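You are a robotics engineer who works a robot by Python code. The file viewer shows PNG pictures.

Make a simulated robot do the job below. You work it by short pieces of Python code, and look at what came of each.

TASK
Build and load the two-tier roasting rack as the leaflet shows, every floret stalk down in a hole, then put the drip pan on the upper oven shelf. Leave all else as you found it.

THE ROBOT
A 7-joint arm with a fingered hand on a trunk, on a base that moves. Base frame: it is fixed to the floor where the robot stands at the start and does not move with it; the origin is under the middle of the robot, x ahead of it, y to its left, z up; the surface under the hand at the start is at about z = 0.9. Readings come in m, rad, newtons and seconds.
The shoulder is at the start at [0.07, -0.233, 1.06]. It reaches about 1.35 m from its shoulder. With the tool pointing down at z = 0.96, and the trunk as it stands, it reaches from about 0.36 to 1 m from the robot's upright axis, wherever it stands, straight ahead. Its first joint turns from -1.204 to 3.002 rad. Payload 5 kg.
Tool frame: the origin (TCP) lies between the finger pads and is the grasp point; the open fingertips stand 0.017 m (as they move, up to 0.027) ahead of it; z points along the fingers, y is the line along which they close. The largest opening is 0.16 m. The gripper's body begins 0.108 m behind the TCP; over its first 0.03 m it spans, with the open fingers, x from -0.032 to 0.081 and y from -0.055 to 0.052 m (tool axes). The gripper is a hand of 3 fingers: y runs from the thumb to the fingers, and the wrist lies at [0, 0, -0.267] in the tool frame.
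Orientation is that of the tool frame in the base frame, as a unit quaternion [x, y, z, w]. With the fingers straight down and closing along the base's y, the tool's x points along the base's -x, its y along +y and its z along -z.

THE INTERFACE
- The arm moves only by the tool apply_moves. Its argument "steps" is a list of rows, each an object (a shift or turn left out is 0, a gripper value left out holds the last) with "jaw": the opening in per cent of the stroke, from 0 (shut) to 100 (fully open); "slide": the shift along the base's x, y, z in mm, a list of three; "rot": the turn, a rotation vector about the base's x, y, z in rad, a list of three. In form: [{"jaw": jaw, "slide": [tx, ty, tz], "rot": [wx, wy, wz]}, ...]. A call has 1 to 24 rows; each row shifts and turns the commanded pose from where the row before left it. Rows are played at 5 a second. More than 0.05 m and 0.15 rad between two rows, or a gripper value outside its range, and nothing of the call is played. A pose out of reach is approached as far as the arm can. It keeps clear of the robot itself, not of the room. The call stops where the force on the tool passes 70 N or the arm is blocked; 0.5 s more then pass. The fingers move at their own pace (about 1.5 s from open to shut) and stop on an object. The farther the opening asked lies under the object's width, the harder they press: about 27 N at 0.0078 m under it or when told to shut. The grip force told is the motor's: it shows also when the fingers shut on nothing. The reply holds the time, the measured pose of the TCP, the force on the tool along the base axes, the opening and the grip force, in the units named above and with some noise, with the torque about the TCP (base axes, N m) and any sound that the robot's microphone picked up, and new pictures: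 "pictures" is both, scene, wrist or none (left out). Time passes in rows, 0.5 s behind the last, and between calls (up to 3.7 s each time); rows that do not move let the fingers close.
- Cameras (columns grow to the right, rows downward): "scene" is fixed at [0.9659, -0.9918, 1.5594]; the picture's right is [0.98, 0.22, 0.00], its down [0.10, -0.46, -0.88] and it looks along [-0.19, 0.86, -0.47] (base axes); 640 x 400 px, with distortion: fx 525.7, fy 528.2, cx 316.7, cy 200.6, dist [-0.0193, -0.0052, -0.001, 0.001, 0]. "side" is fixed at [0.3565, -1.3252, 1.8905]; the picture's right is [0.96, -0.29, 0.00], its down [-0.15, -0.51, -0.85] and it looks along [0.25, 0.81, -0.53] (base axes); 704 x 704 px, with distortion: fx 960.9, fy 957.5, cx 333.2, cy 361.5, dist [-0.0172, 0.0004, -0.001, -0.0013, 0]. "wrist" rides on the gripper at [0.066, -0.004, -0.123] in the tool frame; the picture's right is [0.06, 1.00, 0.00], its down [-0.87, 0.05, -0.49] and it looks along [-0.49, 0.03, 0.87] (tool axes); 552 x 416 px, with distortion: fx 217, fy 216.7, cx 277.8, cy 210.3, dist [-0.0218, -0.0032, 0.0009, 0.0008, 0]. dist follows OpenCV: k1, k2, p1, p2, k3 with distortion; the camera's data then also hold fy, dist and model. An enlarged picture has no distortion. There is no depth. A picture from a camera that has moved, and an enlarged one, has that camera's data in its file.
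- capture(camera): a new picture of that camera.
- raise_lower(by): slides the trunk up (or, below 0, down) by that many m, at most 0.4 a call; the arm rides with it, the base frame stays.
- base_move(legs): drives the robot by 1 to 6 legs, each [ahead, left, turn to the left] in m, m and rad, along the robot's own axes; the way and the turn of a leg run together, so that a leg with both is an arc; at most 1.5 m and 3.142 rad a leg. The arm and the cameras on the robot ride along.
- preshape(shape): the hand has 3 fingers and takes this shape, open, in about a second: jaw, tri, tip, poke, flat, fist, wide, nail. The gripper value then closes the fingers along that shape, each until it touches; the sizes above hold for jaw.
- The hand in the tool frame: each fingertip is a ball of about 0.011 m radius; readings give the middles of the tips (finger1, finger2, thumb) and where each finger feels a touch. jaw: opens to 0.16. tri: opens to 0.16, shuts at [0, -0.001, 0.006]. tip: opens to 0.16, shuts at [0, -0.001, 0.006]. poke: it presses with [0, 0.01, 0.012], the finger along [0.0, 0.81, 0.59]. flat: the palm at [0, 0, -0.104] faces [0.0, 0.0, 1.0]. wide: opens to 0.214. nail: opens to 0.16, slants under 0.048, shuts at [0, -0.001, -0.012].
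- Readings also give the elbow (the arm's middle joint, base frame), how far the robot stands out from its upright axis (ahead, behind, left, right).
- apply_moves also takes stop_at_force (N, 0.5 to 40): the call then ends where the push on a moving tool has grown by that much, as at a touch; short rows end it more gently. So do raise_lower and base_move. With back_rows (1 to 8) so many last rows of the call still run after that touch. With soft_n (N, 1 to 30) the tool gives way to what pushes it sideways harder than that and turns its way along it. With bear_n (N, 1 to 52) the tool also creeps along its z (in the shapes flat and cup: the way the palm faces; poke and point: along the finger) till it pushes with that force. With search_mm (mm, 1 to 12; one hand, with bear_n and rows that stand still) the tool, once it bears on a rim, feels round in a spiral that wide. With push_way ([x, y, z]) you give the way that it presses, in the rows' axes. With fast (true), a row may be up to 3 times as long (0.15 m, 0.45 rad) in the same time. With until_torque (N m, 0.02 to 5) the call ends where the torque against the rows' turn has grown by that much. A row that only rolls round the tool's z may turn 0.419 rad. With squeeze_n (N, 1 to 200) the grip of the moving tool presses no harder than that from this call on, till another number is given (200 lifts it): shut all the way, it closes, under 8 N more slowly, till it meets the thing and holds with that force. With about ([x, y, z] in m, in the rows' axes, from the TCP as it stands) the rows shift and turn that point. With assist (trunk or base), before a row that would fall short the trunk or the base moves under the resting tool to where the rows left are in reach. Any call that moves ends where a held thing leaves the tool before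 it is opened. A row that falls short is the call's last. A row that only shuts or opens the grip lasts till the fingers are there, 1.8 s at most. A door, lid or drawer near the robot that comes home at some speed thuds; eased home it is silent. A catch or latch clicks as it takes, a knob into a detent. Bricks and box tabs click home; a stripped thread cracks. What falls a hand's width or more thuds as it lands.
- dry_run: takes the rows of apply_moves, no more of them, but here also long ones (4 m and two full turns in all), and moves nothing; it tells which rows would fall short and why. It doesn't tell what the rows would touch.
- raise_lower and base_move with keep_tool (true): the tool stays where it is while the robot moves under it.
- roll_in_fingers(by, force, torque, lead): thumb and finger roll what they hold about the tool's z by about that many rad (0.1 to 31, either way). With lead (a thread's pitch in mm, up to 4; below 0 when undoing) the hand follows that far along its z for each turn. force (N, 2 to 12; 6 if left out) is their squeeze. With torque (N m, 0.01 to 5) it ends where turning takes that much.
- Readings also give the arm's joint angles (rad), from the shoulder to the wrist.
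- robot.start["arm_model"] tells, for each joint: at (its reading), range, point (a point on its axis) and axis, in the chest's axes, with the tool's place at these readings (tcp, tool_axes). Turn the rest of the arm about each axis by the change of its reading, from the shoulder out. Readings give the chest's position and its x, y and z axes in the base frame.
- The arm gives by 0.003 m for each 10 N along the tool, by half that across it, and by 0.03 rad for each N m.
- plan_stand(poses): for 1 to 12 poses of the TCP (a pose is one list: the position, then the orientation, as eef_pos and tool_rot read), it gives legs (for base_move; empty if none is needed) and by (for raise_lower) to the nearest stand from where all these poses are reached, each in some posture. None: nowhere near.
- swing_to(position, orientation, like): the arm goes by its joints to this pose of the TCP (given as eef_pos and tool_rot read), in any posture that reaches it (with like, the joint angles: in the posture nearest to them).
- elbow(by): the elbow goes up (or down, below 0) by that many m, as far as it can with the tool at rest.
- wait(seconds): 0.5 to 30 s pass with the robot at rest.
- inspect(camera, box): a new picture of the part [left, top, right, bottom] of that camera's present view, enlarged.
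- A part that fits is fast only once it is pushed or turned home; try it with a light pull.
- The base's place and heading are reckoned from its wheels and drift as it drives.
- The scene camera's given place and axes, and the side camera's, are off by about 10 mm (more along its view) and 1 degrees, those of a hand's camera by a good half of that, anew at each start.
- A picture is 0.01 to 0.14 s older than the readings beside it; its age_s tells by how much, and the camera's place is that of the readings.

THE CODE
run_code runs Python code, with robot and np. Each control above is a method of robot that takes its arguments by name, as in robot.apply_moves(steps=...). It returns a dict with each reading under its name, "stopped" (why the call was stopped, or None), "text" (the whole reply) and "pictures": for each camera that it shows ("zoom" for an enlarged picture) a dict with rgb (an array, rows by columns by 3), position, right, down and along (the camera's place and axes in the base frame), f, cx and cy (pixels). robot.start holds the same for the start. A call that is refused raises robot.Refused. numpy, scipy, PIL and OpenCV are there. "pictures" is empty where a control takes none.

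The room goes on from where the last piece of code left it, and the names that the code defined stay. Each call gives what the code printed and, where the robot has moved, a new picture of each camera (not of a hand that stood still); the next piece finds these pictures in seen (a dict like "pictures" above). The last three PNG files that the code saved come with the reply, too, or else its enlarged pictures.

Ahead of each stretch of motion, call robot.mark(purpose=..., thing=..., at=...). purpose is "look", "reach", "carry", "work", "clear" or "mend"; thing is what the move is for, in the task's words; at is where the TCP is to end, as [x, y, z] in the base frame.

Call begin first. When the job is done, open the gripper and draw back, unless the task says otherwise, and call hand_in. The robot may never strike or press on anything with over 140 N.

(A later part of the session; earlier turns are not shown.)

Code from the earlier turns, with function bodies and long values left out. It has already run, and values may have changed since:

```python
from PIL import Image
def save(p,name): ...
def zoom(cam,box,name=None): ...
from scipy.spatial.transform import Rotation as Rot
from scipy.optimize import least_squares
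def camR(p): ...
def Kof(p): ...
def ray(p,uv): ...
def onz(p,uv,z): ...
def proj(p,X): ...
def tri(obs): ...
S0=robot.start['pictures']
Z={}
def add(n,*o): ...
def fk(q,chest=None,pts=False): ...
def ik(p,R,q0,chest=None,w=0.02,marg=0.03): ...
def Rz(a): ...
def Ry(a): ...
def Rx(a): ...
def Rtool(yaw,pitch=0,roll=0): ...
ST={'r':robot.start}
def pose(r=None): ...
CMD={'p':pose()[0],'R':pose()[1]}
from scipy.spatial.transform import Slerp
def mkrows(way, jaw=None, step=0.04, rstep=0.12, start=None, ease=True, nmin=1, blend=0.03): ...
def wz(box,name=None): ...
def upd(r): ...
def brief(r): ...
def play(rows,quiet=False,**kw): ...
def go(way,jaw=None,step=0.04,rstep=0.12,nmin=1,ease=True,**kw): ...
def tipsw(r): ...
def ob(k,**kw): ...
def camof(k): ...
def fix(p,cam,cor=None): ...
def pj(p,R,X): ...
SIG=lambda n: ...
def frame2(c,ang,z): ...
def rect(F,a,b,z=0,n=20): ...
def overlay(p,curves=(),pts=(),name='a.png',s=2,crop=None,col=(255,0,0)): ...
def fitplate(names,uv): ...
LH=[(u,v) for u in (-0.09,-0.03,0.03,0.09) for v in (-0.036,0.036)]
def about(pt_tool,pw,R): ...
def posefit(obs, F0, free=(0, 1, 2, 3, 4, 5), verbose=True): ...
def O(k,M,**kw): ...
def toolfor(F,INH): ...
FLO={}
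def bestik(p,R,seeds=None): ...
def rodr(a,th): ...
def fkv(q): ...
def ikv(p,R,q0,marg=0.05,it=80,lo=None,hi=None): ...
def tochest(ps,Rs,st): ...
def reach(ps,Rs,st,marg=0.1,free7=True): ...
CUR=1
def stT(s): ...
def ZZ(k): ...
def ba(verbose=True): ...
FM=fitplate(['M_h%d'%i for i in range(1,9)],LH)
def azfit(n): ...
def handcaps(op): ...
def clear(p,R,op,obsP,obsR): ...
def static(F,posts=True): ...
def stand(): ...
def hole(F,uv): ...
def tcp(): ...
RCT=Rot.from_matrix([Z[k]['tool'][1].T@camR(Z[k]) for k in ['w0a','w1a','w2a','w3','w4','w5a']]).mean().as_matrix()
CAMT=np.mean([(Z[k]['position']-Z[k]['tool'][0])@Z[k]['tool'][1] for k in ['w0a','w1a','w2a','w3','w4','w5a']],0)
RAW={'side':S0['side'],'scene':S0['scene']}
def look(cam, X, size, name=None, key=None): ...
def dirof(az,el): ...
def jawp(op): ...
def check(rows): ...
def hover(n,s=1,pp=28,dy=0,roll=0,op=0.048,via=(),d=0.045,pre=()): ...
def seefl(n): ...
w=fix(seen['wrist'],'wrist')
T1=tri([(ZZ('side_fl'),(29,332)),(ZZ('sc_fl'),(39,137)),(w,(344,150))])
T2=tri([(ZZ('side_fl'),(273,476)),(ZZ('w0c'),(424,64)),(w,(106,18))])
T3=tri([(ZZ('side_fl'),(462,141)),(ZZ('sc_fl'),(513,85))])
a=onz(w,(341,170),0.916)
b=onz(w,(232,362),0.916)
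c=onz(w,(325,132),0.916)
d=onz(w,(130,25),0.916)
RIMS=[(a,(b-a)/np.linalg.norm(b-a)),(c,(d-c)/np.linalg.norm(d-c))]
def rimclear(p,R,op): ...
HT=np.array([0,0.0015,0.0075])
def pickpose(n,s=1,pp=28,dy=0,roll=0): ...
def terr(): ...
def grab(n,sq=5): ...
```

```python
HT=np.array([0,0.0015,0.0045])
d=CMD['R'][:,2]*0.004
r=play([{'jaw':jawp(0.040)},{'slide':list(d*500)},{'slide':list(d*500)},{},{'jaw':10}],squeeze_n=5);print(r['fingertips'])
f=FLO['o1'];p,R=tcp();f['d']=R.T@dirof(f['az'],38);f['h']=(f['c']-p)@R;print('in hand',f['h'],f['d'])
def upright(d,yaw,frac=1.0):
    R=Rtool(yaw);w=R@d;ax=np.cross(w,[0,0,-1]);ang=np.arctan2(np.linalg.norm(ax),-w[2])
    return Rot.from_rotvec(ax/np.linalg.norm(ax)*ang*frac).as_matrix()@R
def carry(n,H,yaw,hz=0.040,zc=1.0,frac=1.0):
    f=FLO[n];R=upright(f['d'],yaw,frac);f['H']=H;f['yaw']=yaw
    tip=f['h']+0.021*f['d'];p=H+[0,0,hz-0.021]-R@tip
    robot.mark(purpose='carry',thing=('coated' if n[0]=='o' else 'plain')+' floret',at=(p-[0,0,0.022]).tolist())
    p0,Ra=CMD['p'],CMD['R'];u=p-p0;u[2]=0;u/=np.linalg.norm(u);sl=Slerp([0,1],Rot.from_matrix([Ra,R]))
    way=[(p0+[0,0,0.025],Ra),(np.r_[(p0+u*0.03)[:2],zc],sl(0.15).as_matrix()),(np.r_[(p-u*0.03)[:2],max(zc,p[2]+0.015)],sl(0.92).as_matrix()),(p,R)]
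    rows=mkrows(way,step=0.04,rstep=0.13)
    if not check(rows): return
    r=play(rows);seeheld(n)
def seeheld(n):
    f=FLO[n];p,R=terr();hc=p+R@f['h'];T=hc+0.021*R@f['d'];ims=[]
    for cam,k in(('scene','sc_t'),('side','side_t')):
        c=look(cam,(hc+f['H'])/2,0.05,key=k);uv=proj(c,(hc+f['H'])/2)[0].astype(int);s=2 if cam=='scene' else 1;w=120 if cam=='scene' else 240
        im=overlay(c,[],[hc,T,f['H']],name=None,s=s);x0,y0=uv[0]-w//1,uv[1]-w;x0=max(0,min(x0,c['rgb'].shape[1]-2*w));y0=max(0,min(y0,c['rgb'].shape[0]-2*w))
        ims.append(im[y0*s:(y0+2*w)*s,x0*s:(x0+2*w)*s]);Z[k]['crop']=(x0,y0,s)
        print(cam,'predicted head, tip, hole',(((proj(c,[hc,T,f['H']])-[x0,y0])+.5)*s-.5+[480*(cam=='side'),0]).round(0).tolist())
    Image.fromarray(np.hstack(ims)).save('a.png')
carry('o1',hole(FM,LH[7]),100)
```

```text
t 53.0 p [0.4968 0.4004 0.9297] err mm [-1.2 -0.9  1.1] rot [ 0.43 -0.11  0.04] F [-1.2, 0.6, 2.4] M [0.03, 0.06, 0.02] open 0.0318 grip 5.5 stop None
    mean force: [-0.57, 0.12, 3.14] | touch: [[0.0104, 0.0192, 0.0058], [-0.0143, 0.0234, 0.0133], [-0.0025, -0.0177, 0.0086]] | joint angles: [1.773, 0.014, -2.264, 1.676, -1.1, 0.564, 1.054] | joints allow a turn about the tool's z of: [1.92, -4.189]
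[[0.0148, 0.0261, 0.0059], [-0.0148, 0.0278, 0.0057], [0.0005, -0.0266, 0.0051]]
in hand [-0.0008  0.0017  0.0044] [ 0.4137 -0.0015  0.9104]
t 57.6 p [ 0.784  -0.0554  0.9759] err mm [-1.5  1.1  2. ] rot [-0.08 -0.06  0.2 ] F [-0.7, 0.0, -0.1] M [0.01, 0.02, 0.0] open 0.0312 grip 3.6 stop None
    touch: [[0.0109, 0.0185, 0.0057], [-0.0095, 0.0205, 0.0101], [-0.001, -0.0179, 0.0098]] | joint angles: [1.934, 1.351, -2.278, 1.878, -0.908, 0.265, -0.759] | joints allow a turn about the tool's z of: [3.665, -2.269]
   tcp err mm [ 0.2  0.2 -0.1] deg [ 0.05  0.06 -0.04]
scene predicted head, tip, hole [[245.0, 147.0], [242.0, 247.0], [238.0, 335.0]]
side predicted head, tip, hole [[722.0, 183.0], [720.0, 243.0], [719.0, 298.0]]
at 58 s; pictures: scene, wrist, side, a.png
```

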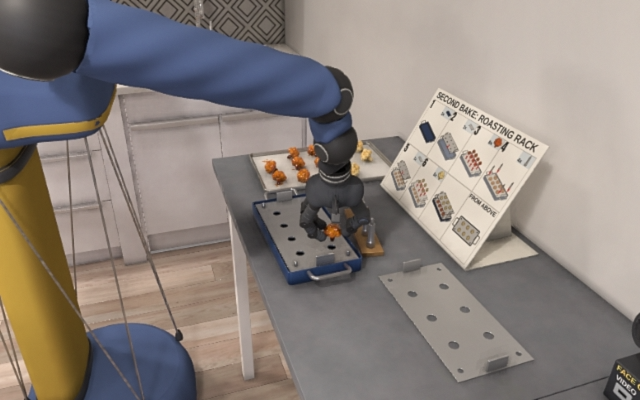

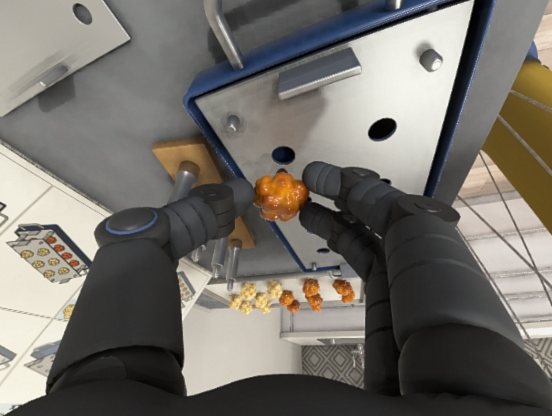

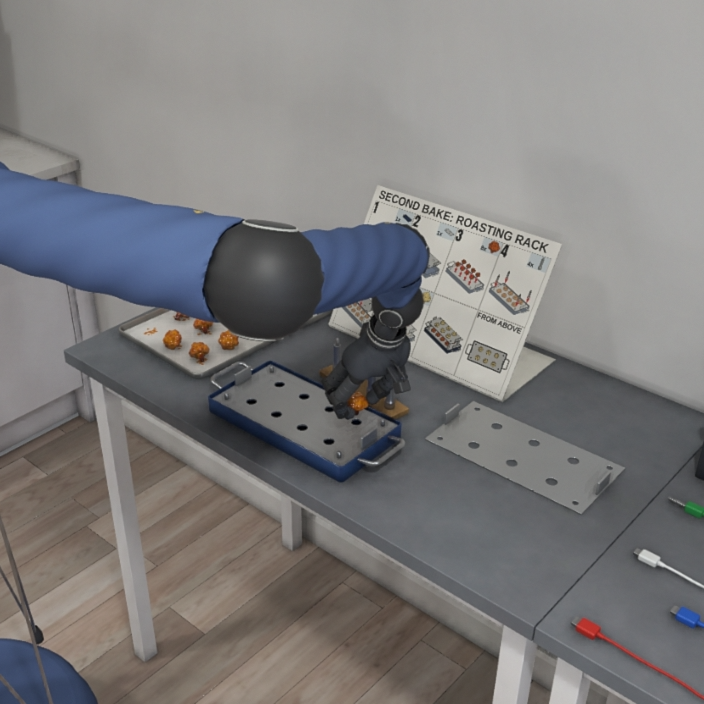

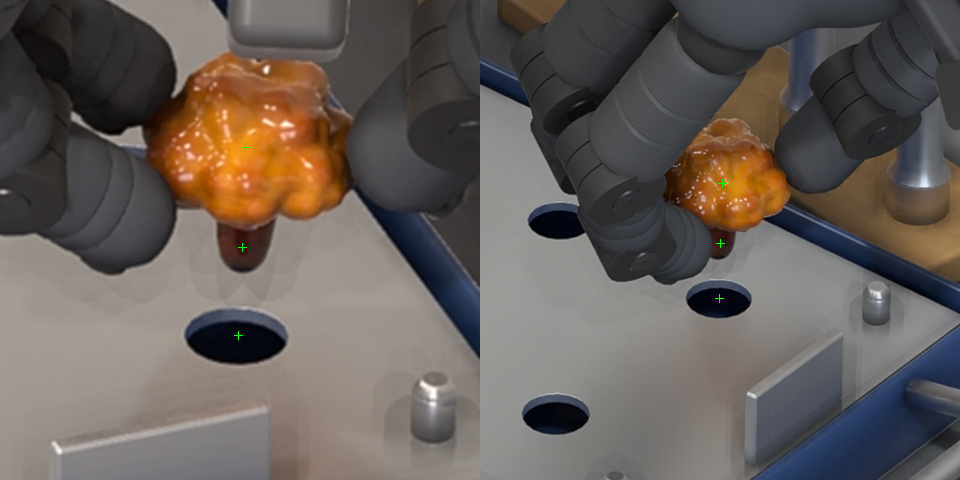

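```python
HT=np.array([0,0.0015,0.0052])
def put(n,tipuv=None,hz=0.0205,corr=None):
    f=FLO[n];p,R=tcp();T=p+R@(f['h']+0.021*f['d'])
    if tipuv is not None:
        obs=[]
        for k,uv in zip(('sc_t','side_t'),tipuv):
            if uv is None: continue
            x0,y0,s=Z[k]['crop'];uv=np.array(uv,float)-[480*(k=='side_t'),0];obs.append((ZZ(k),(uv+.5)/s-.5+[x0,y0]))
        if len(obs)==2: T2,e=tri(obs)
        else: o,v=ray(*obs[0]);T2=o+v*((T-o)@v)
        print('tip seen - predicted mm',np.round((T2-T)*1000,1));T=T2
    d=f['H']+[0,0,hz-0.021]-T
    if corr is not None: d=d+np.array(corr)
    print('move',np.round(d*1000,1))
    r=go([(CMD['p']+d*[1,1,0.4],CMD['R']),(CMD['p']+d,CMD['R'])],step=0.007,stop_at_force=3,quiet=True);print('F',r['wrist_force'],r['stopped'],r['opening']);terr()
    robot.mark(purpose='clear',thing=('coated' if n[0]=='o' else 'plain')+' floret',at=(CMD['p']+[0,0,0.03]).tolist())
    r=play([{'jaw':jawp(0.042)}],quiet=True)
def out(zc=1.0):
    p,R=CMD['p'],CMD['R'];return [(p+[0,0,0.02]-R[:,2]*0.01,R),(np.r_[(p-R[:,2]*0.015)[:2],zc],R)]
put('o1')
hover('o4',dy=8,via=out(),op=0.046)
look('scene',FLO['o1']['H'],0.08,'b.png')
```

```text
move [ -0.1  -0.3 -19.4]
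F [0.2, -0.6, 0.9] stopped in row 4: the force on the tool changed by as much as was asked; the commanded pose now lies on the row's line, as far along as the tool got 0.0314
   tcp err mm [ 0.7 -0.7 -0.4] deg [ 0.03  0.11 -0.08]
t 64.9 p [0.5813 0.4509 0.9717] err mm [ 1.  -0.5  2.3] rot [ 0.24 -0.16 -0.09] F [-0.4, 0.2, 0.0] M [0.03, -0.02, -0.01] open 0.0455 grip 0.0 stop None
    joint angles: [1.744, 0.047, -2.175, 1.428, -1.267, 0.672, 0.991] | joints allow a turn about the tool's z of: [2.094, -4.189]
o4 predicted head, tip [[279.0, 213.0], [289.0, 149.0]]
at 65 s; pictures: scene, wrist, side, a.png, b.png
```

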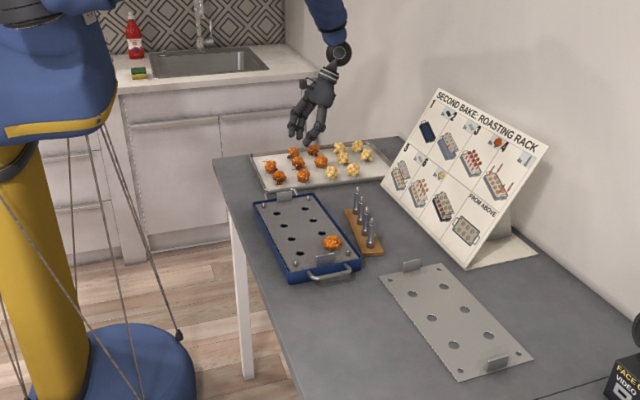

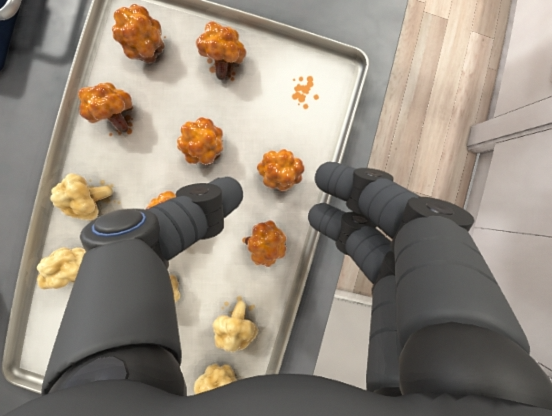

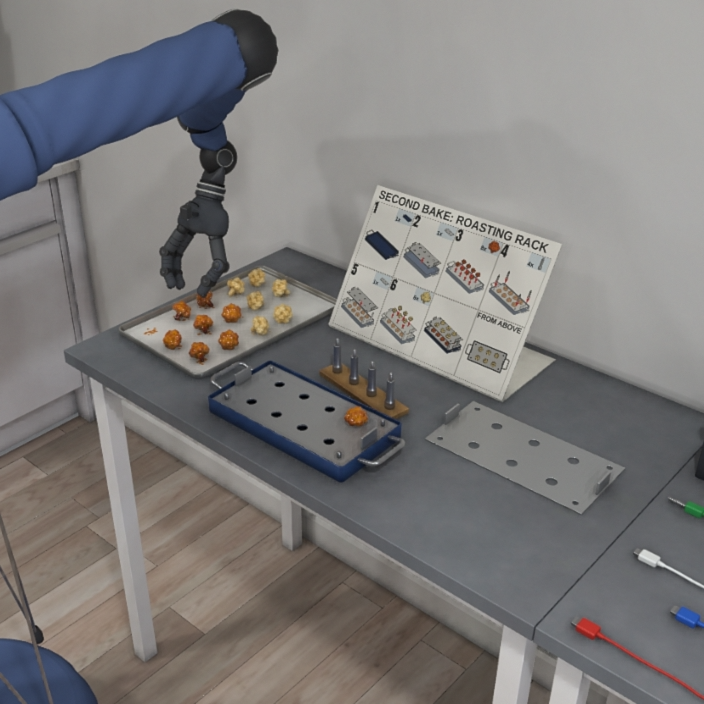

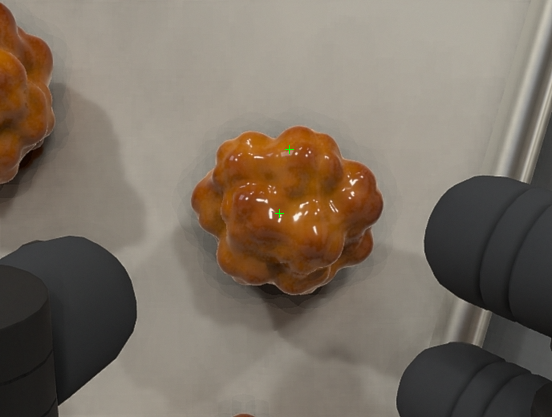

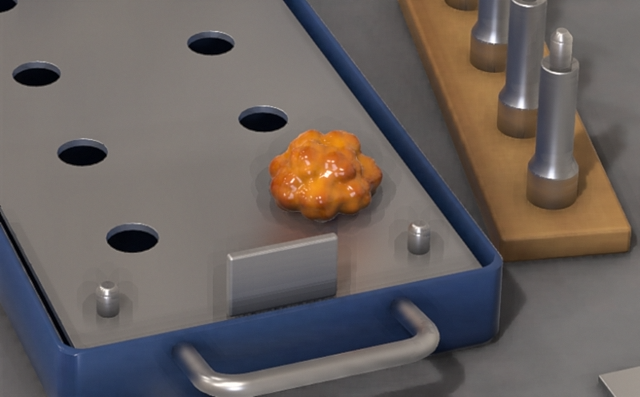

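```python
Z['w7']=wz([30,0,290,230],'b.png');Z['w7']['stand']=1
def adj(n,uv):
    f=FLO[n];c=onz(ZZ('wf'),uv,f['c'][2]);print('adj',np.round((c-f['c'])*1000,1));f['c']=c
def okgrip(r): return r['opening']>0.026 and len(r.get('touch',[]))>=2
adj('o4',(286,211))
r=grab('o4')
if okgrip(r): carry('o4',hole(FM,LH[6]),92)
```

```text
adj [-1.4  0.9  0. ]
F [0.0, 1.4, 1.8] None
   tcp err mm [0.6 0.2 0.4] deg [ 0.29 -0.09 -0.28]
t 67.2 p [0.5639 0.4385 0.9307] err mm [0.4 0.7 1.1] rot [ 0.29 -0.05 -0.27] F [0.0, 0.7, 1.7] M [0.02, 0.0, 0.02] open 0.0295 grip 5.2 stop None
    mean force: [-0.15, 0.44, 1.49] | touch: [[0.009, 0.0193, 0.0066], [-0.0136, 0.0216, 0.0126], [0.0013, -0.0178, 0.0102]] | joint angles: [1.691, 0.065, -2.171, 1.459, -1.237, 0.606, 1.028] | joints allow a turn about the tool's z of: [1.92, -4.189]
[[0.0157, 0.0257, 0.0058], [-0.015, 0.026, 0.0065], [-0.0008, -0.0262, 0.0051]]
in hand [0.0005 0.0021 0.0062] [0.4049 0.1044 0.9084]
t 71.7 p [ 0.7264 -0.0955  0.977 ] err mm [ 1.8 -0.   0.7] rot [0.3  0.19 0.05] F [0.2, 0.2, -0.4] M [0.04, -0.03, 0.03] open 0.0284 grip 3.4 stop None
    touch: [[0.0104, 0.0181, 0.0063], [-0.0081, 0.021, 0.0095], [0.001, -0.0189, 0.01]] | joint angles: [2.128, 1.58, -2.417, 2.089, -0.922, 0.028, -0.679] | joints allow a turn about the tool's z of: [3.665, -2.269]
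   tcp err mm [0.8 0.  0.4] deg [ 0.42  0.23 -0.04]
scene predicted head, tip, hole [[243.0, 144.0], [243.0, 244.0], [239.0, 336.0]]
side predicted head, tip, hole [[722.0, 181.0], [721.0, 243.0], [719.0, 300.0]]
at 72 s; pictures: scene, wrist, side, b.png, a.png
```

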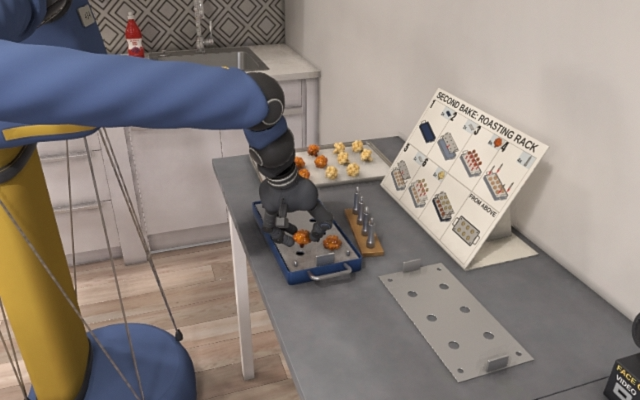

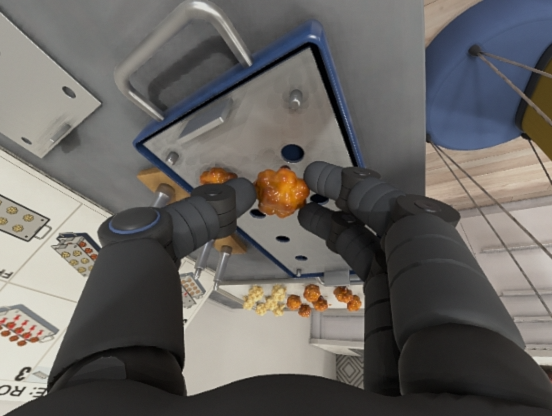

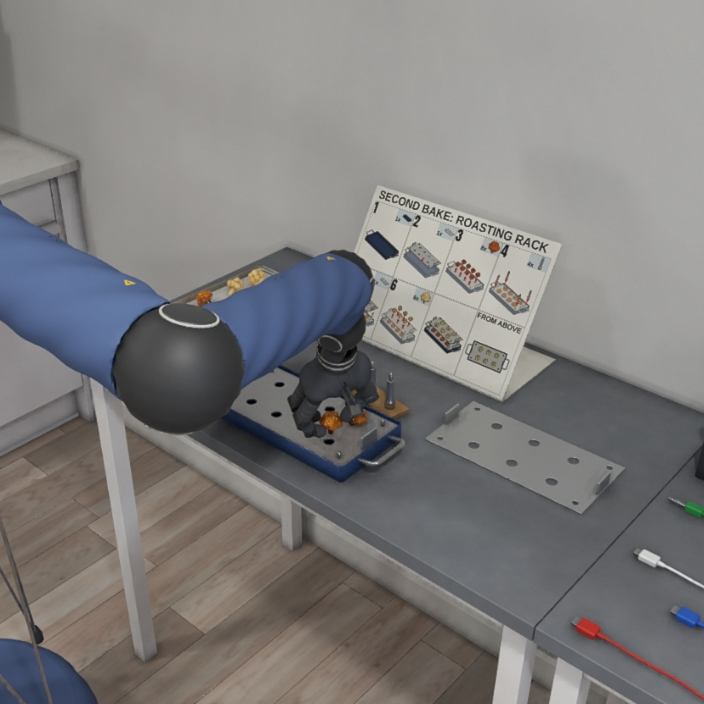

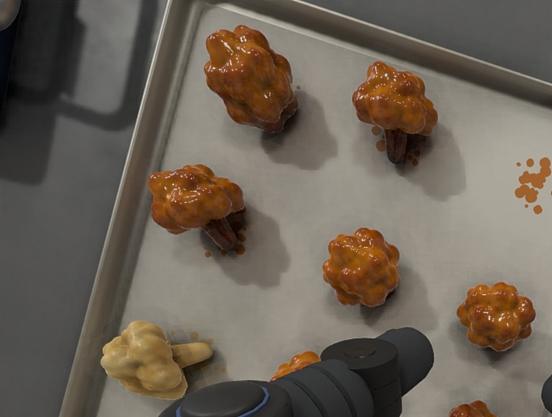

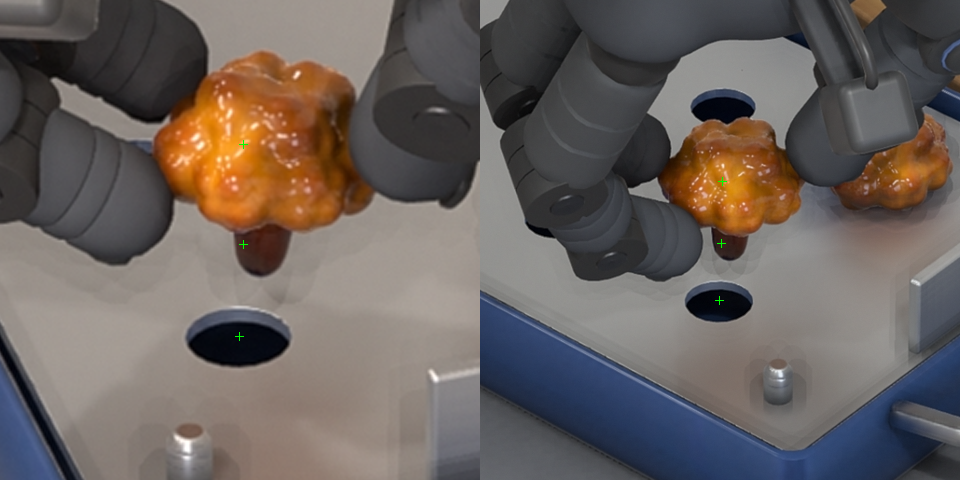

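```python
put('o4',((262,251),(730,245)),hz=0.022)
ob('w7',o2t=(396,154),o6t=(228,241),y3t=(203,352));ob('w6',o2t=(326,224),o6t=(174,266),y3t=(135,348))
for n in('o2','o6','y3'): FLO[n]['az'],e=azfit(n);print(n,FLO[n]['az'],e)
hover('o7',via=out(),op=0.046)
look('scene',FLO['o4']['H'],0.08,'b.png')
```

```text
tip seen - predicted mm [ 3.   1.6 -2.2]
move [ -3.7  -1.8 -16.2]
F [-0.4, -0.3, -0.6] None 0.0284
   tcp err mm [ 1.3 -0.6 -0.6] deg [0.3 0.3 0. ]
o2 43.0 0.001297326514900579
o6 73.0 0.0018553744589757666
y3 154.0 0.0027374279574144977
t 78.2 p [0.5991 0.4913 0.9682] err mm [ 0.4 -0.1 -1.5] rot [ 0.16  0.46 -0.09] F [-0.1, 0.2, 0.0] M [0.01, -0.01, 0.03] open 0.0437 grip 0.1 stop None
    joint angles: [1.847, -0.19, -2.262, 1.593, -1.309, 0.168, -0.232] | joints allow a turn about the tool's z of: [3.142, -2.793]
o7 predicted head, tip [[278.0, 212.0], [278.0, 148.0]]
at 78 s; pictures: scene, wrist, side, a.png, b.png
```

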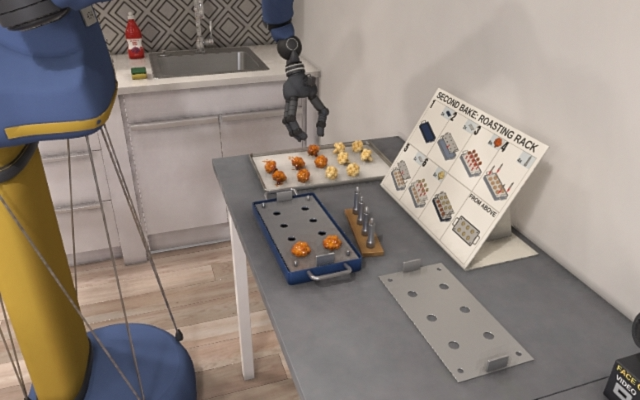

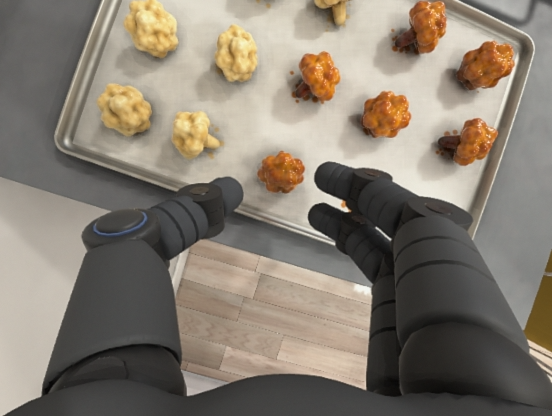

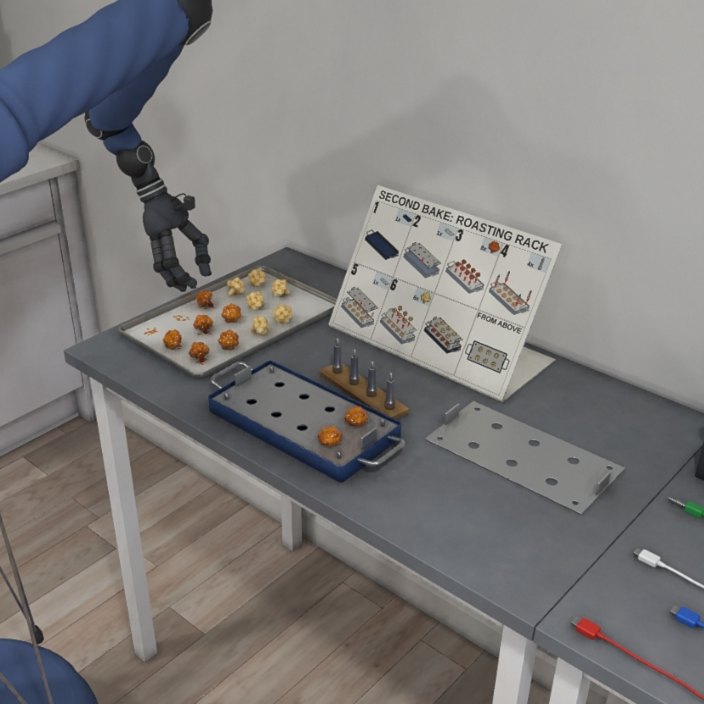

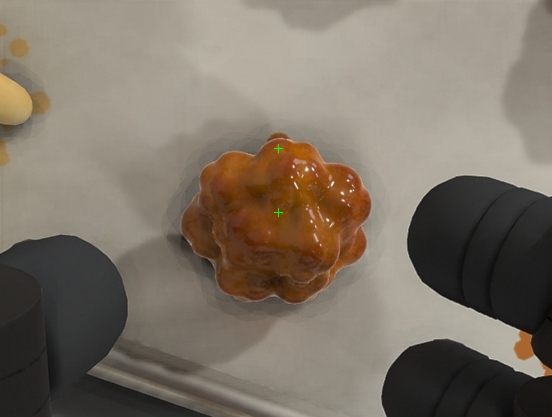

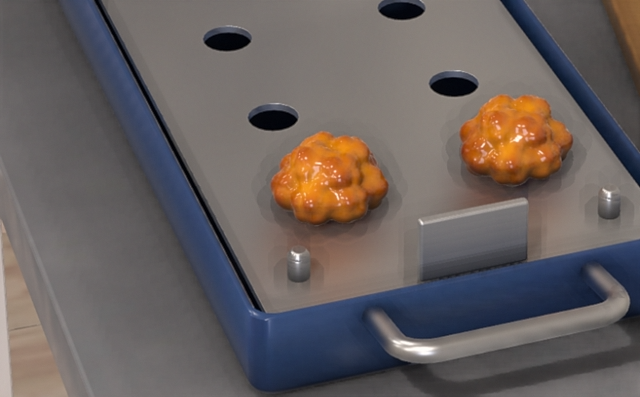

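```python
Z['w8']=wz([230,0,530,190],'b.png');Z['w8']['stand']=1
adj('o7',(276,219))
r=grab('o7')
if okgrip(r): carry('o7',hole(FM,LH[5]),112)
```

```text
adj [-0.7  1.3  0. ]
F [0.0, 0.5, 3.1] None
   tcp err mm [ 1.2  0.8 -0.3] deg [ 0.23  0.57 -0.25]
t 80.9 p [0.6144 0.4786 0.9303] err mm [1.2 0.5 0.4] rot [ 0.02  0.64 -0.26] F [-0.2, -0.5, 4.8] M [-0.05, 0.04, 0.02] open 0.0284 grip 4.9 stop None
    mean force: [-0.53, -0.29, 4.88] | touch: [[0.0098, 0.0204, 0.0069], [-0.0161, 0.0237, 0.0159], [-0.0015, -0.0172, 0.0093]] | joint angles: [1.803, -0.18, -2.309, 1.573, -1.271, 0.133, -0.243] | joints allow a turn about the tool's z of: [3.316, -2.793]
[[0.0151, 0.0274, 0.007], [-0.0147, 0.0257, 0.006], [-0.0008, -0.0254, 0.0055]]
in hand [-0.0004  0.003   0.0049] [ 0.4157 -0.007   0.9095]
t 85.1 p [ 0.7569 -0.0052  0.9764] err mm [ 2.5 -0.2  1.9] rot [ 0.28  0.09 -0.3 ] F [0.0, 0.3, 0.2] M [0.01, 0.02, 0.04] open 0.0308 grip 3.9 stop None
    touch: [[0.01, 0.0195, 0.007], [-0.0075, 0.0194, 0.0078], [0.0001, -0.0171, 0.0095]] | joint angles: [1.834, 1.278, -2.166, 1.899, -0.951, 0.298, -0.864] | joints allow a turn about the tool's z of: [3.84, -2.094]
   tcp err mm [ 2.7 -1.2  0.5] deg [ 0.3   0.12 -0.23]
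scene predicted head, tip, hole [[249.0, 150.0], [247.0, 247.0], [233.0, 331.0]]
side predicted head, tip, hole [[725.0, 183.0], [725.0, 242.0], [715.0, 297.0]]
at 85 s; pictures: scene, wrist, side, b.png, a.png
```

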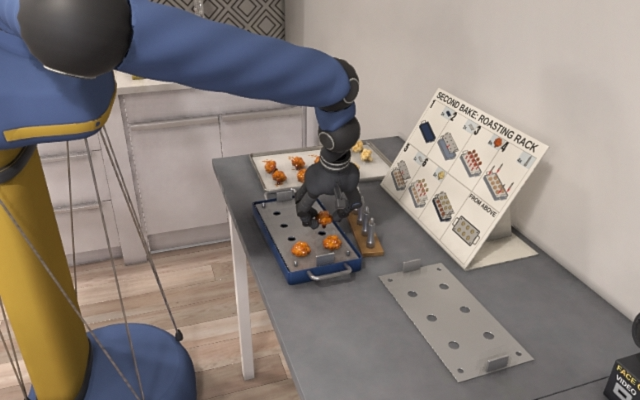

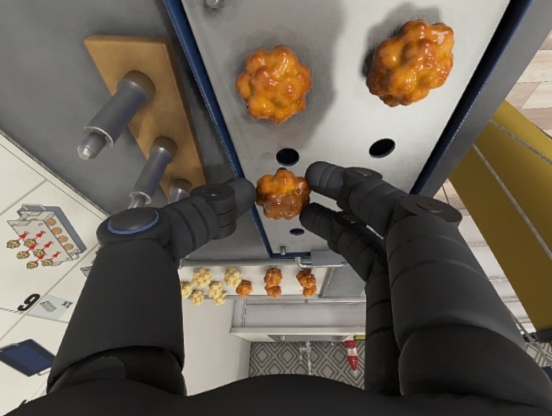

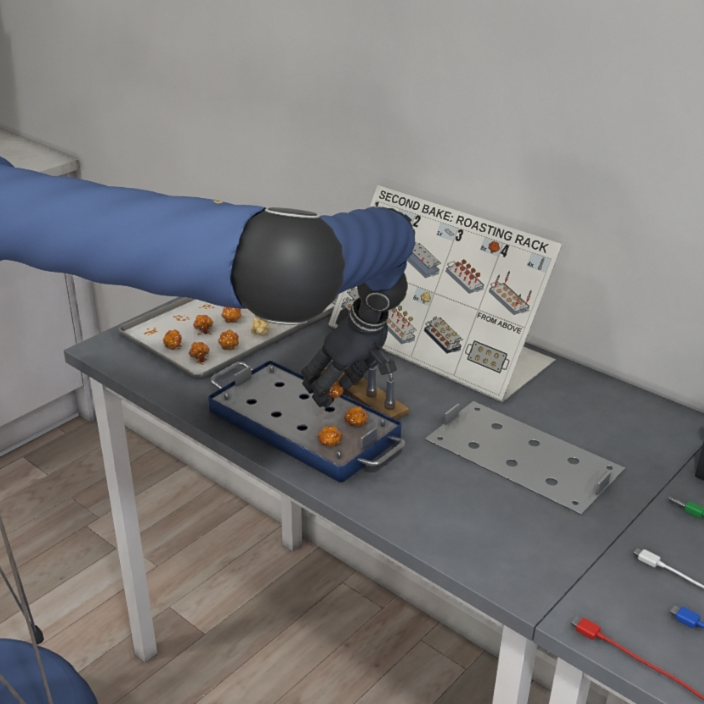

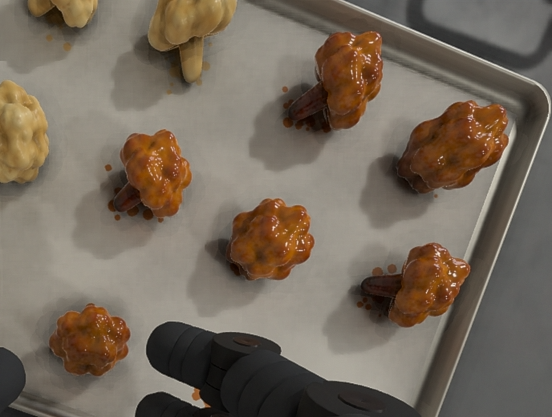

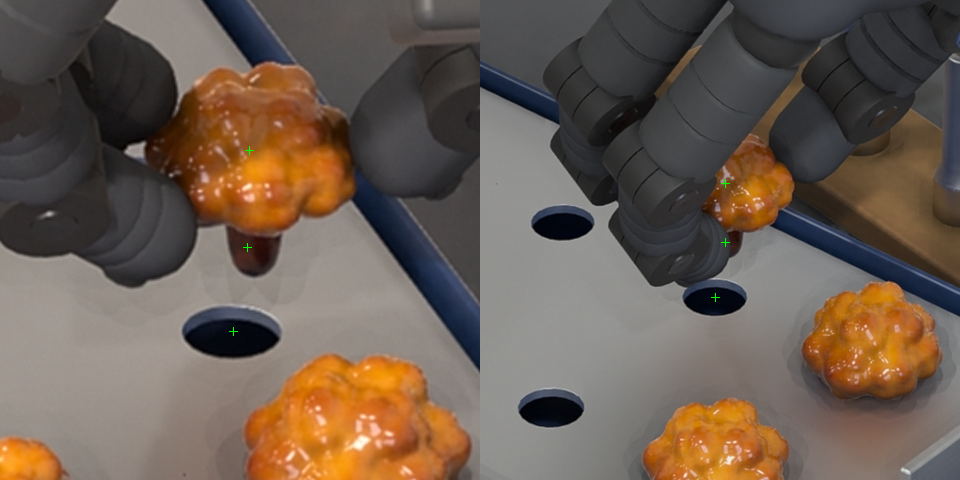

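```python
HT=np.array([0,0.0015,0.006])
put('o7',((254,252),(729,243)),hz=0.022)
ob('w8',o2t=(369,286),o6t=(297,110),o8t=(120,202),y3t=(192,74))
for n in('o2','o6','o8','y3'): FLO[n]['az'],e=azfit(n);print(n,FLO[n]['az'],e)
def pickclear(n,s,pp,dy,roll=0,op=0.046):
    p,R=pickpose(n,s,pp,dy,roll);return {m:round(clear(p,R,op,FLO[m]['c'][None],np.array([0.0205]))*1000) for m in FLO if m!=n and 'H' not in FLO[m] and clear(p,R,op,FLO[m]['c'][None],np.array([0.0205]))<0.012}
print(pickclear('o6',-1,26,-22))
hover('o6',s=-1,pp=26,dy=-22,via=out(),op=0.047)
```

```text
tip seen - predicted mm [ 1.4  0.3 -0.9]
move [ -4.    0.8 -17.6]
F [0.4, 1.0, -1.0] None 0.0308
   tcp err mm [ 0.6  0.6 -1.5] deg [ 0.3   0.41 -0.26]
o2 45.0 0.0015743141948242635
o6 74.0 0.0018184897896059565
o8 78.0 0.0026054282266127528
y3 154.0 0.003575835523046413
{'o3': 5}
t 90.3 p [0.6169 0.2702 0.9644] err mm [-0.3 -1.3 -4.9] rot [ 0.44  0.15 -0.31] F [-0.5, -1.8, -0.9] M [0.12, -0.06, 0.01] open 0.0469 grip 0.0 stop None
    joint angles: [1.656, 0.784, -2.033, 2.293, -0.939, -0.592, 0.902] | joints allow a turn about the tool's z of: [2.094, -3.84]
o6 predicted head, tip [[279.0, 212.0], [302.0, 217.0]]
at 90 s; pictures: scene, wrist, side, a.png
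```

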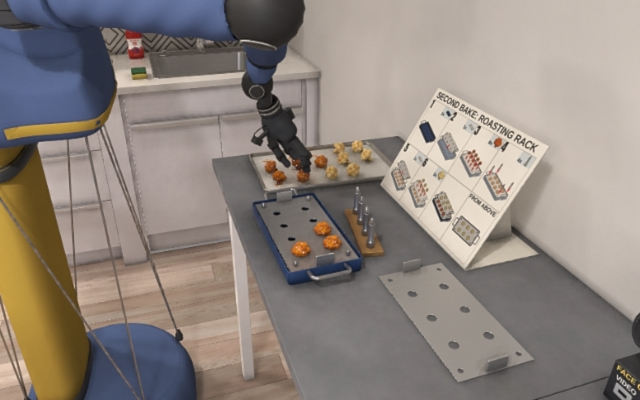

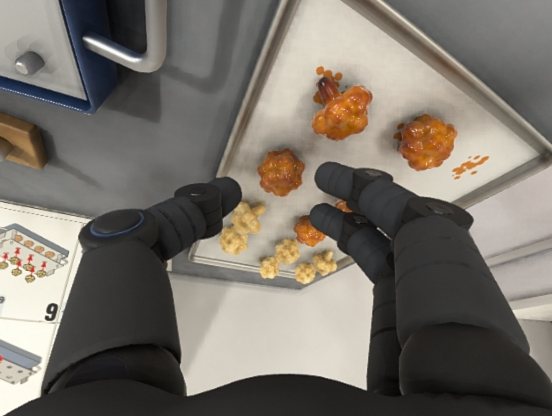

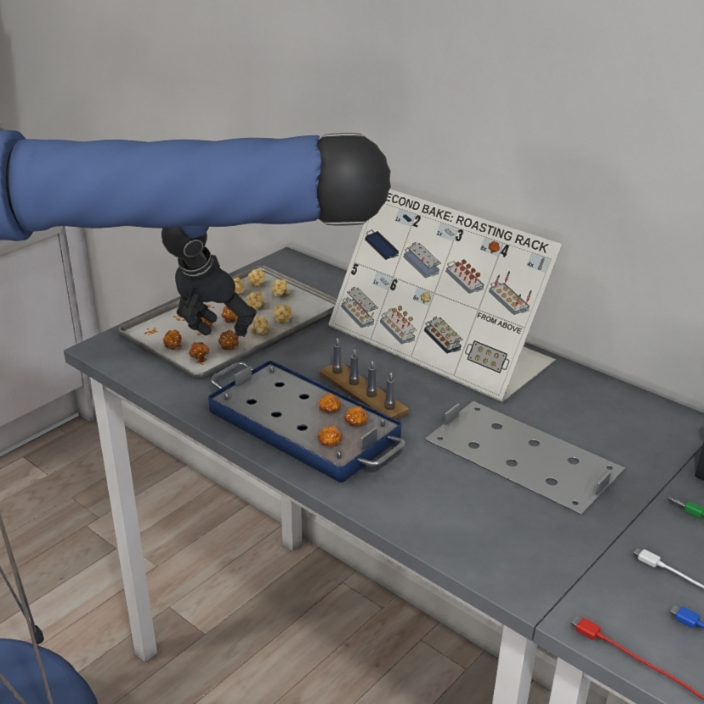

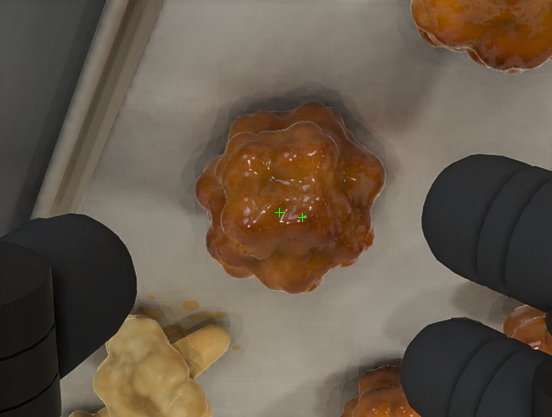

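```python
terr();seefl('o6');print(ST['r']['text'])
c=look('side',FLO['o6']['c'],0.08,key='side_t');overlay(c,[],[FLO[n]['c'] for n in('o6','o3','o2','y3')],name='b.png',s=1)
```

```text
tcp err mm [-1.1 -0.8 -5.3] deg [ 0.42  0.2  -0.33]
o6 predicted head, tip [[279.0, 212.0], [302.0, 217.0]]
time_s: 90.3
eef_pos: [0.6169, 0.2702, 0.9644]
tool_rot: [-0.424, 0.877, 0.102, 0.203]
wrist_force: [-0.5, -1.8, -0.9]
moment: [0.12, -0.06, 0.01]
opening: 0.0469
grip_force: 0.0
shape: jaw
fingertips: [[0.0152, 0.0341, 0.0065], [-0.0148, 0.0345, 0.0065], [0.0001, -0.0357, 0.0044]]
joint angles: [1.656, 0.784, -2.033, 2.293, -0.939, -0.592, 0.902]
elbow: [0.6939, -0.2141, 1.4467]
joints allow a turn about the tool's z of: [2.094, -3.84]
trunk travel left (down, up): [-0.826, 0.114]
robot x, y, heading: [-0.0138, 0.1103, 0.458]
stands out: [0.673, 0.28, 0.28, 0.706]
chest position: [-0.0061, 0.1051, 1.4256]
chest axes: [[0.8962, 0.4437, -0.0039], [-0.4437, 0.8962, 0.0047], [0.0056, -0.0024, 1.0]]
at 90 s; pictures: a.png, b.png
```

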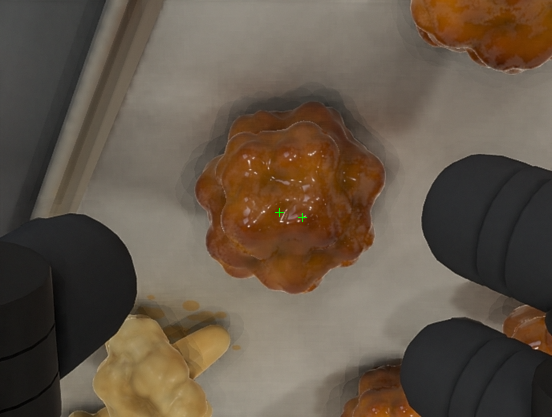

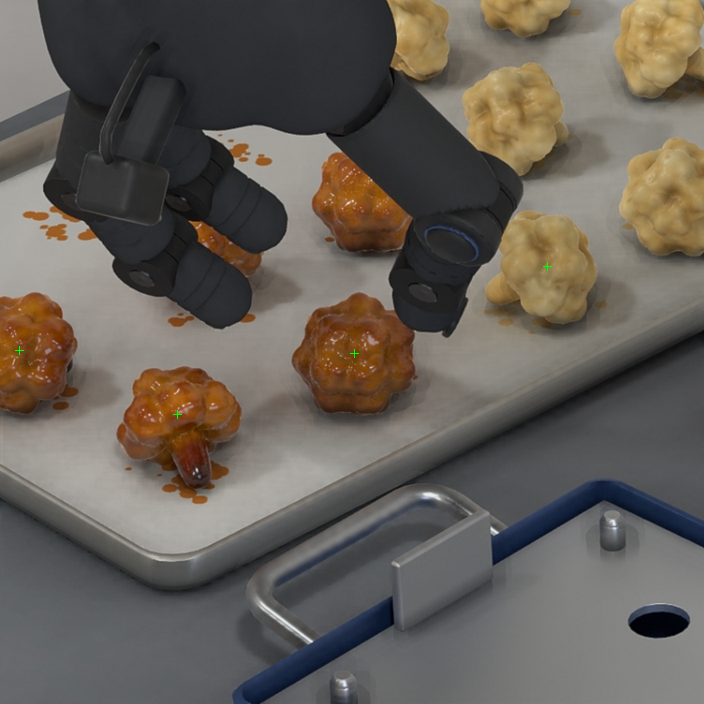

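```python
r=upd(robot.wait(seconds=0.6));brief(r);print(r['chest position'],r['trunk travel left (down, up)']);terr();seefl('o6')
```

```text
t 90.9 p [0.6171 0.2718 0.9682] err mm [-0.1  0.3 -1.1] rot [ 0.44  0.15 -0.31] F [-0.1, 0.0, -0.2] M [-0.01, 0.0, -0.01] open 0.0469 grip 0.1 stop None
    mean force: [-0.11, 0.08, -0.56] | joint angles: [1.66, 0.782, -2.032, 2.293, -0.941, -0.588, 0.902]
[-0.0063, 0.1054, 1.425] [-0.816, 0.124]
   tcp err mm [-0.4 -0.4 -2.2] deg [ 0.43  0.13 -0.3 ]
o6 predicted head, tip [[279.0, 212.0], [301.0, 219.0]]
at 91 s; pictures: scene, wrist, side, a.png
```

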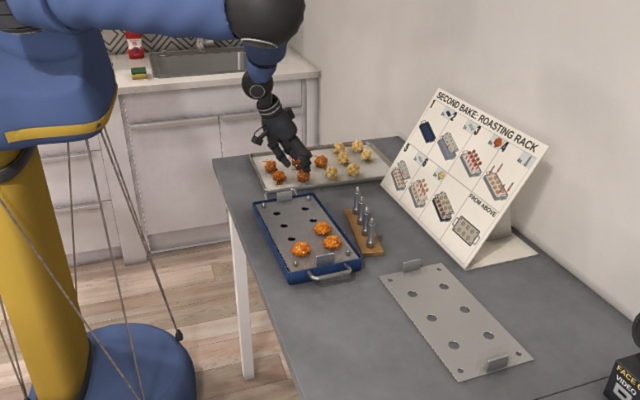

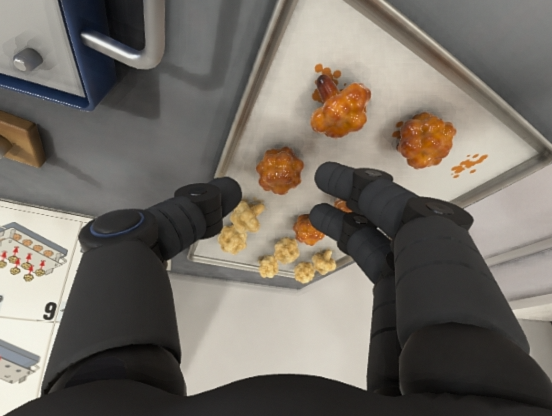

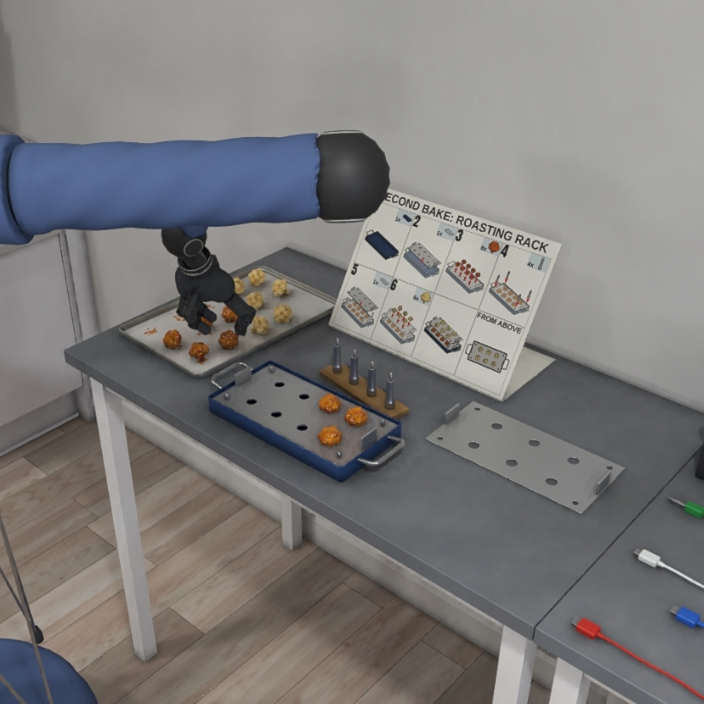

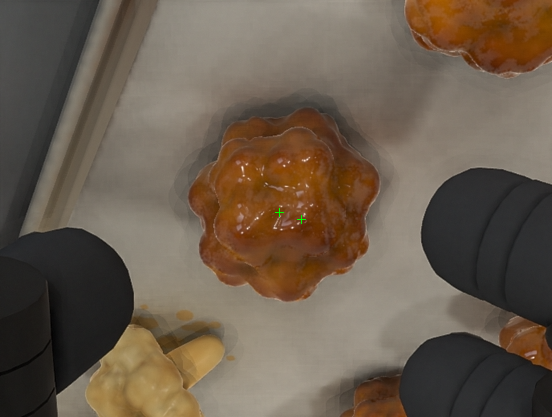

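```python
adj('o6',(282,208))
r=grab('o6')
if okgrip(r): carry('o6',hole(FM,LH[4]),85)
```

```text
adj [-1.4 -0.7  0. ]
F [0.0, 1.0, 2.7] None
   tcp err mm [ 1.5  0.3 -0.2] deg [ 0.42  0.3  -0.32]
t 93.2 p [0.6293 0.2856 0.9311] err mm [ 1.3 -0.7  2.3] rot [ 0.44  0.4  -0.26] F [-1.1, 1.8, 4.0] M [0.03, 0.15, 0.0] open 0.0282 grip 4.8 stop None
    mean force: [-0.98, 0.53, 4.68] | touch: [[0.0172, 0.0251, 0.0138], [-0.0095, 0.018, 0.0048], [0.0011, -0.0169, 0.0097]] | joint angles: [1.576, 0.763, -2.037, 2.21, -0.86, -0.618, 0.81] | joints allow a turn about the tool's z of: [2.269, -3.84]
[[0.0145, 0.0277, 0.0068], [-0.0161, 0.0224, 0.006], [0.0008, -0.0267, 0.0049]]
in hand [-0.0008  0.0031  0.0072] [-0.3823  0.29    0.8774]
t 95.9 p [ 0.6922 -0.0417  0.9772] err mm [ 0.8 -0.6 -0.5] rot [ 0.76  0.15 -0.03] F [-0.5, 1.0, 0.0] M [0.04, -0.04, 0.02] open 0.0278 grip 3.4 stop None
    touch: [[0.0104, 0.0199, 0.0084], [-0.0084, 0.016, 0.0051], [0.0003, -0.0168, 0.0089]] | joint angles: [1.944, 0.761, -2.452, 2.224, -1.393, -0.295, 0.38] | joints allow a turn about the tool's z of: [2.618, -3.316]
   tcp err mm [ 1.6 -1.6 -0.3] deg [ 0.73  0.2  -0.17]
scene predicted head, tip, hole [[243.0, 152.0], [245.0, 249.0], [240.0, 331.0]]
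side predicted head, tip, hole [[722.0, 184.0], [723.0, 244.0], [718.0, 296.0]]
at 96 s; pictures: scene, wrist, side, a.png
```

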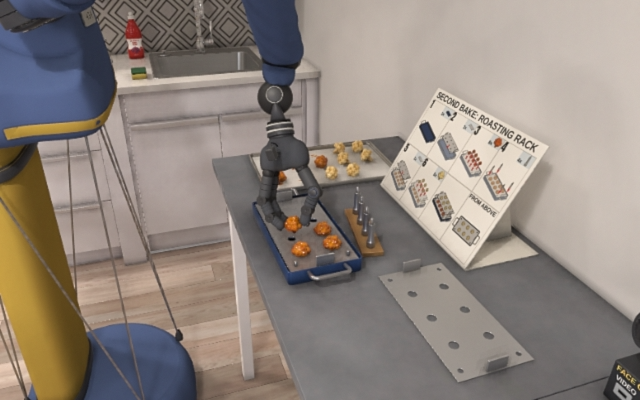

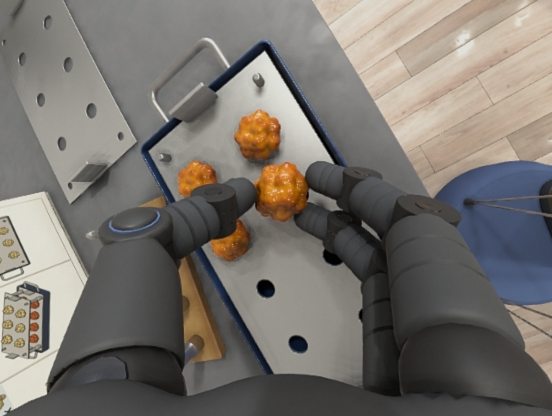

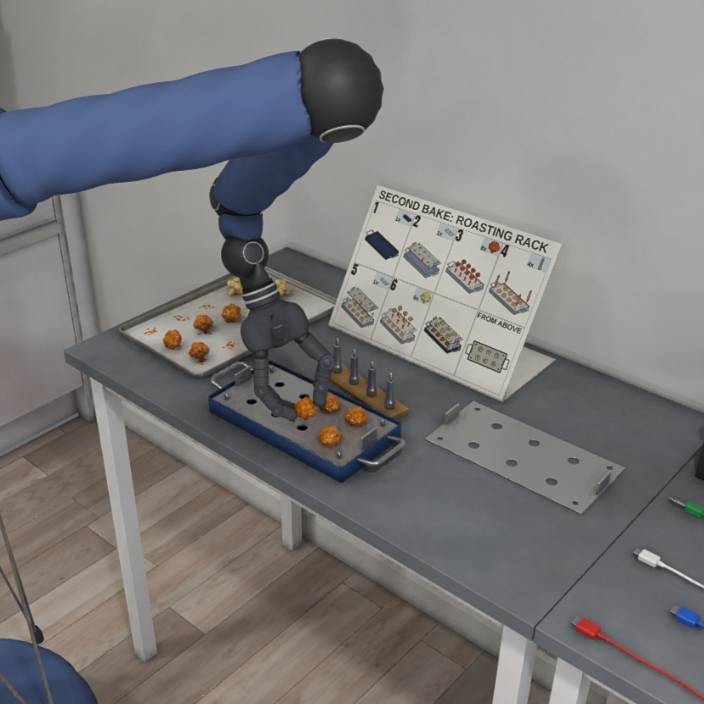

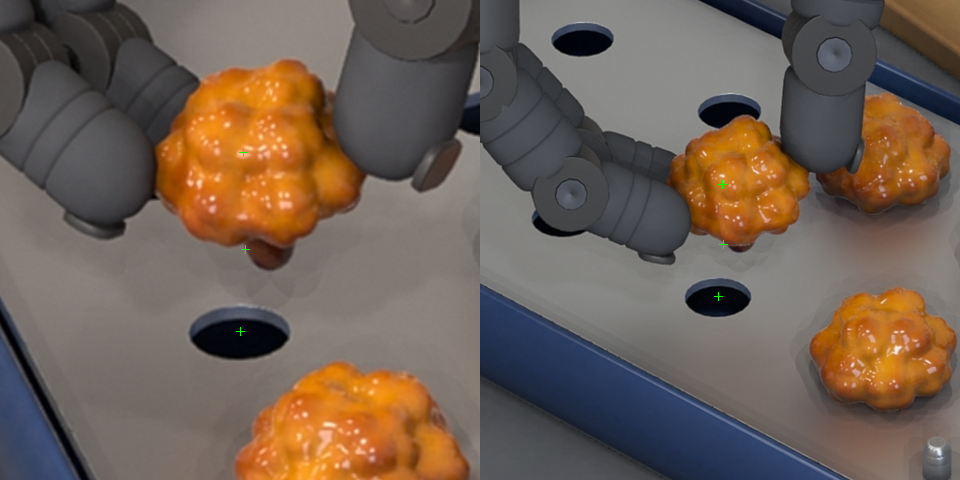

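```python
def tri2(uvs):
    obs=[]
    for k,uv in zip(('sc_t','side_t'),uvs):
        x0,y0,s=Z[k]['crop'];uv=np.array(uv,float)-[480*(k=='side_t'),0];obs.append((ZZ(k),(uv+.5)/s-.5+[x0,y0]))
    return tri(obs)
def remeasure(n,head,tip):
    f=FLO[n];p,R=tcp();h,e1=tri2(head);T,e2=tri2(tip);print('head',h,'vs',p+R@f['h'],'tip',T,'len',np.linalg.norm(T-h),np.round(np.array(e1+e2)*1000,1))
    h0=p+R@f['h'];cams=[ZZ('sc_t'),ZZ('side_t')]
    def uvof(k,uv): x0,y0,s=Z[k]['crop'];return (np.array(uv,float)-[480*(k=='side_t'),0]+.5)/s-.5+[x0,y0]
    def fn(x):
        hh=x[:3];d=np.array([x[3],x[4],-1]);d/=np.linalg.norm(d);res=list((hh-h0)/0.003)
        for k,c,a,b in zip(('sc_t','side_t'),cams,head,tip):
            m=np.linalg.norm(hh-c['position'])/c['f']/0.0006
            if a is not None: res+=list((proj(c,hh)[0]-uvof(k,a))*m)
            if b is not None: res+=list((proj(c,hh+0.0215*d)[0]-uvof(k,b))*m)
        return res
    s=least_squares(fn,np.r_[h0,0,0],x_scale=[.001]*3+[.1,.1]);d=np.r_[s.x[3:],-1];d/=np.linalg.norm(d)
    print('fit head',s.x[:3],'dir',d,'tilt',np.degrees(np.arccos(-d[2])).round(0),'in tool',(s.x[:3]-p)@R,R.T@d)
    return (s.x[:3]-p)@R,R.T@d
hd=remeasure('o6',((260,152),(739,184)),((268,246),(739,238)))
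```

```text
head [ 0.6959 -0.0479  0.9719] vs [ 0.6919 -0.0446  0.9699] tip [ 0.6964 -0.0448  0.9505] len 0.021585517083698876 [0.5 0.5 0.1 0.1]
fit head [ 0.6958 -0.0473  0.9715] dir [ 0.03    0.1365 -0.9902] tilt 8.0 in tool [ 0.0017 -0.0011  0.0078] [-0.4969  0.2591  0.8282]
at 96 s; pictures: none, as the robot has not moved
```

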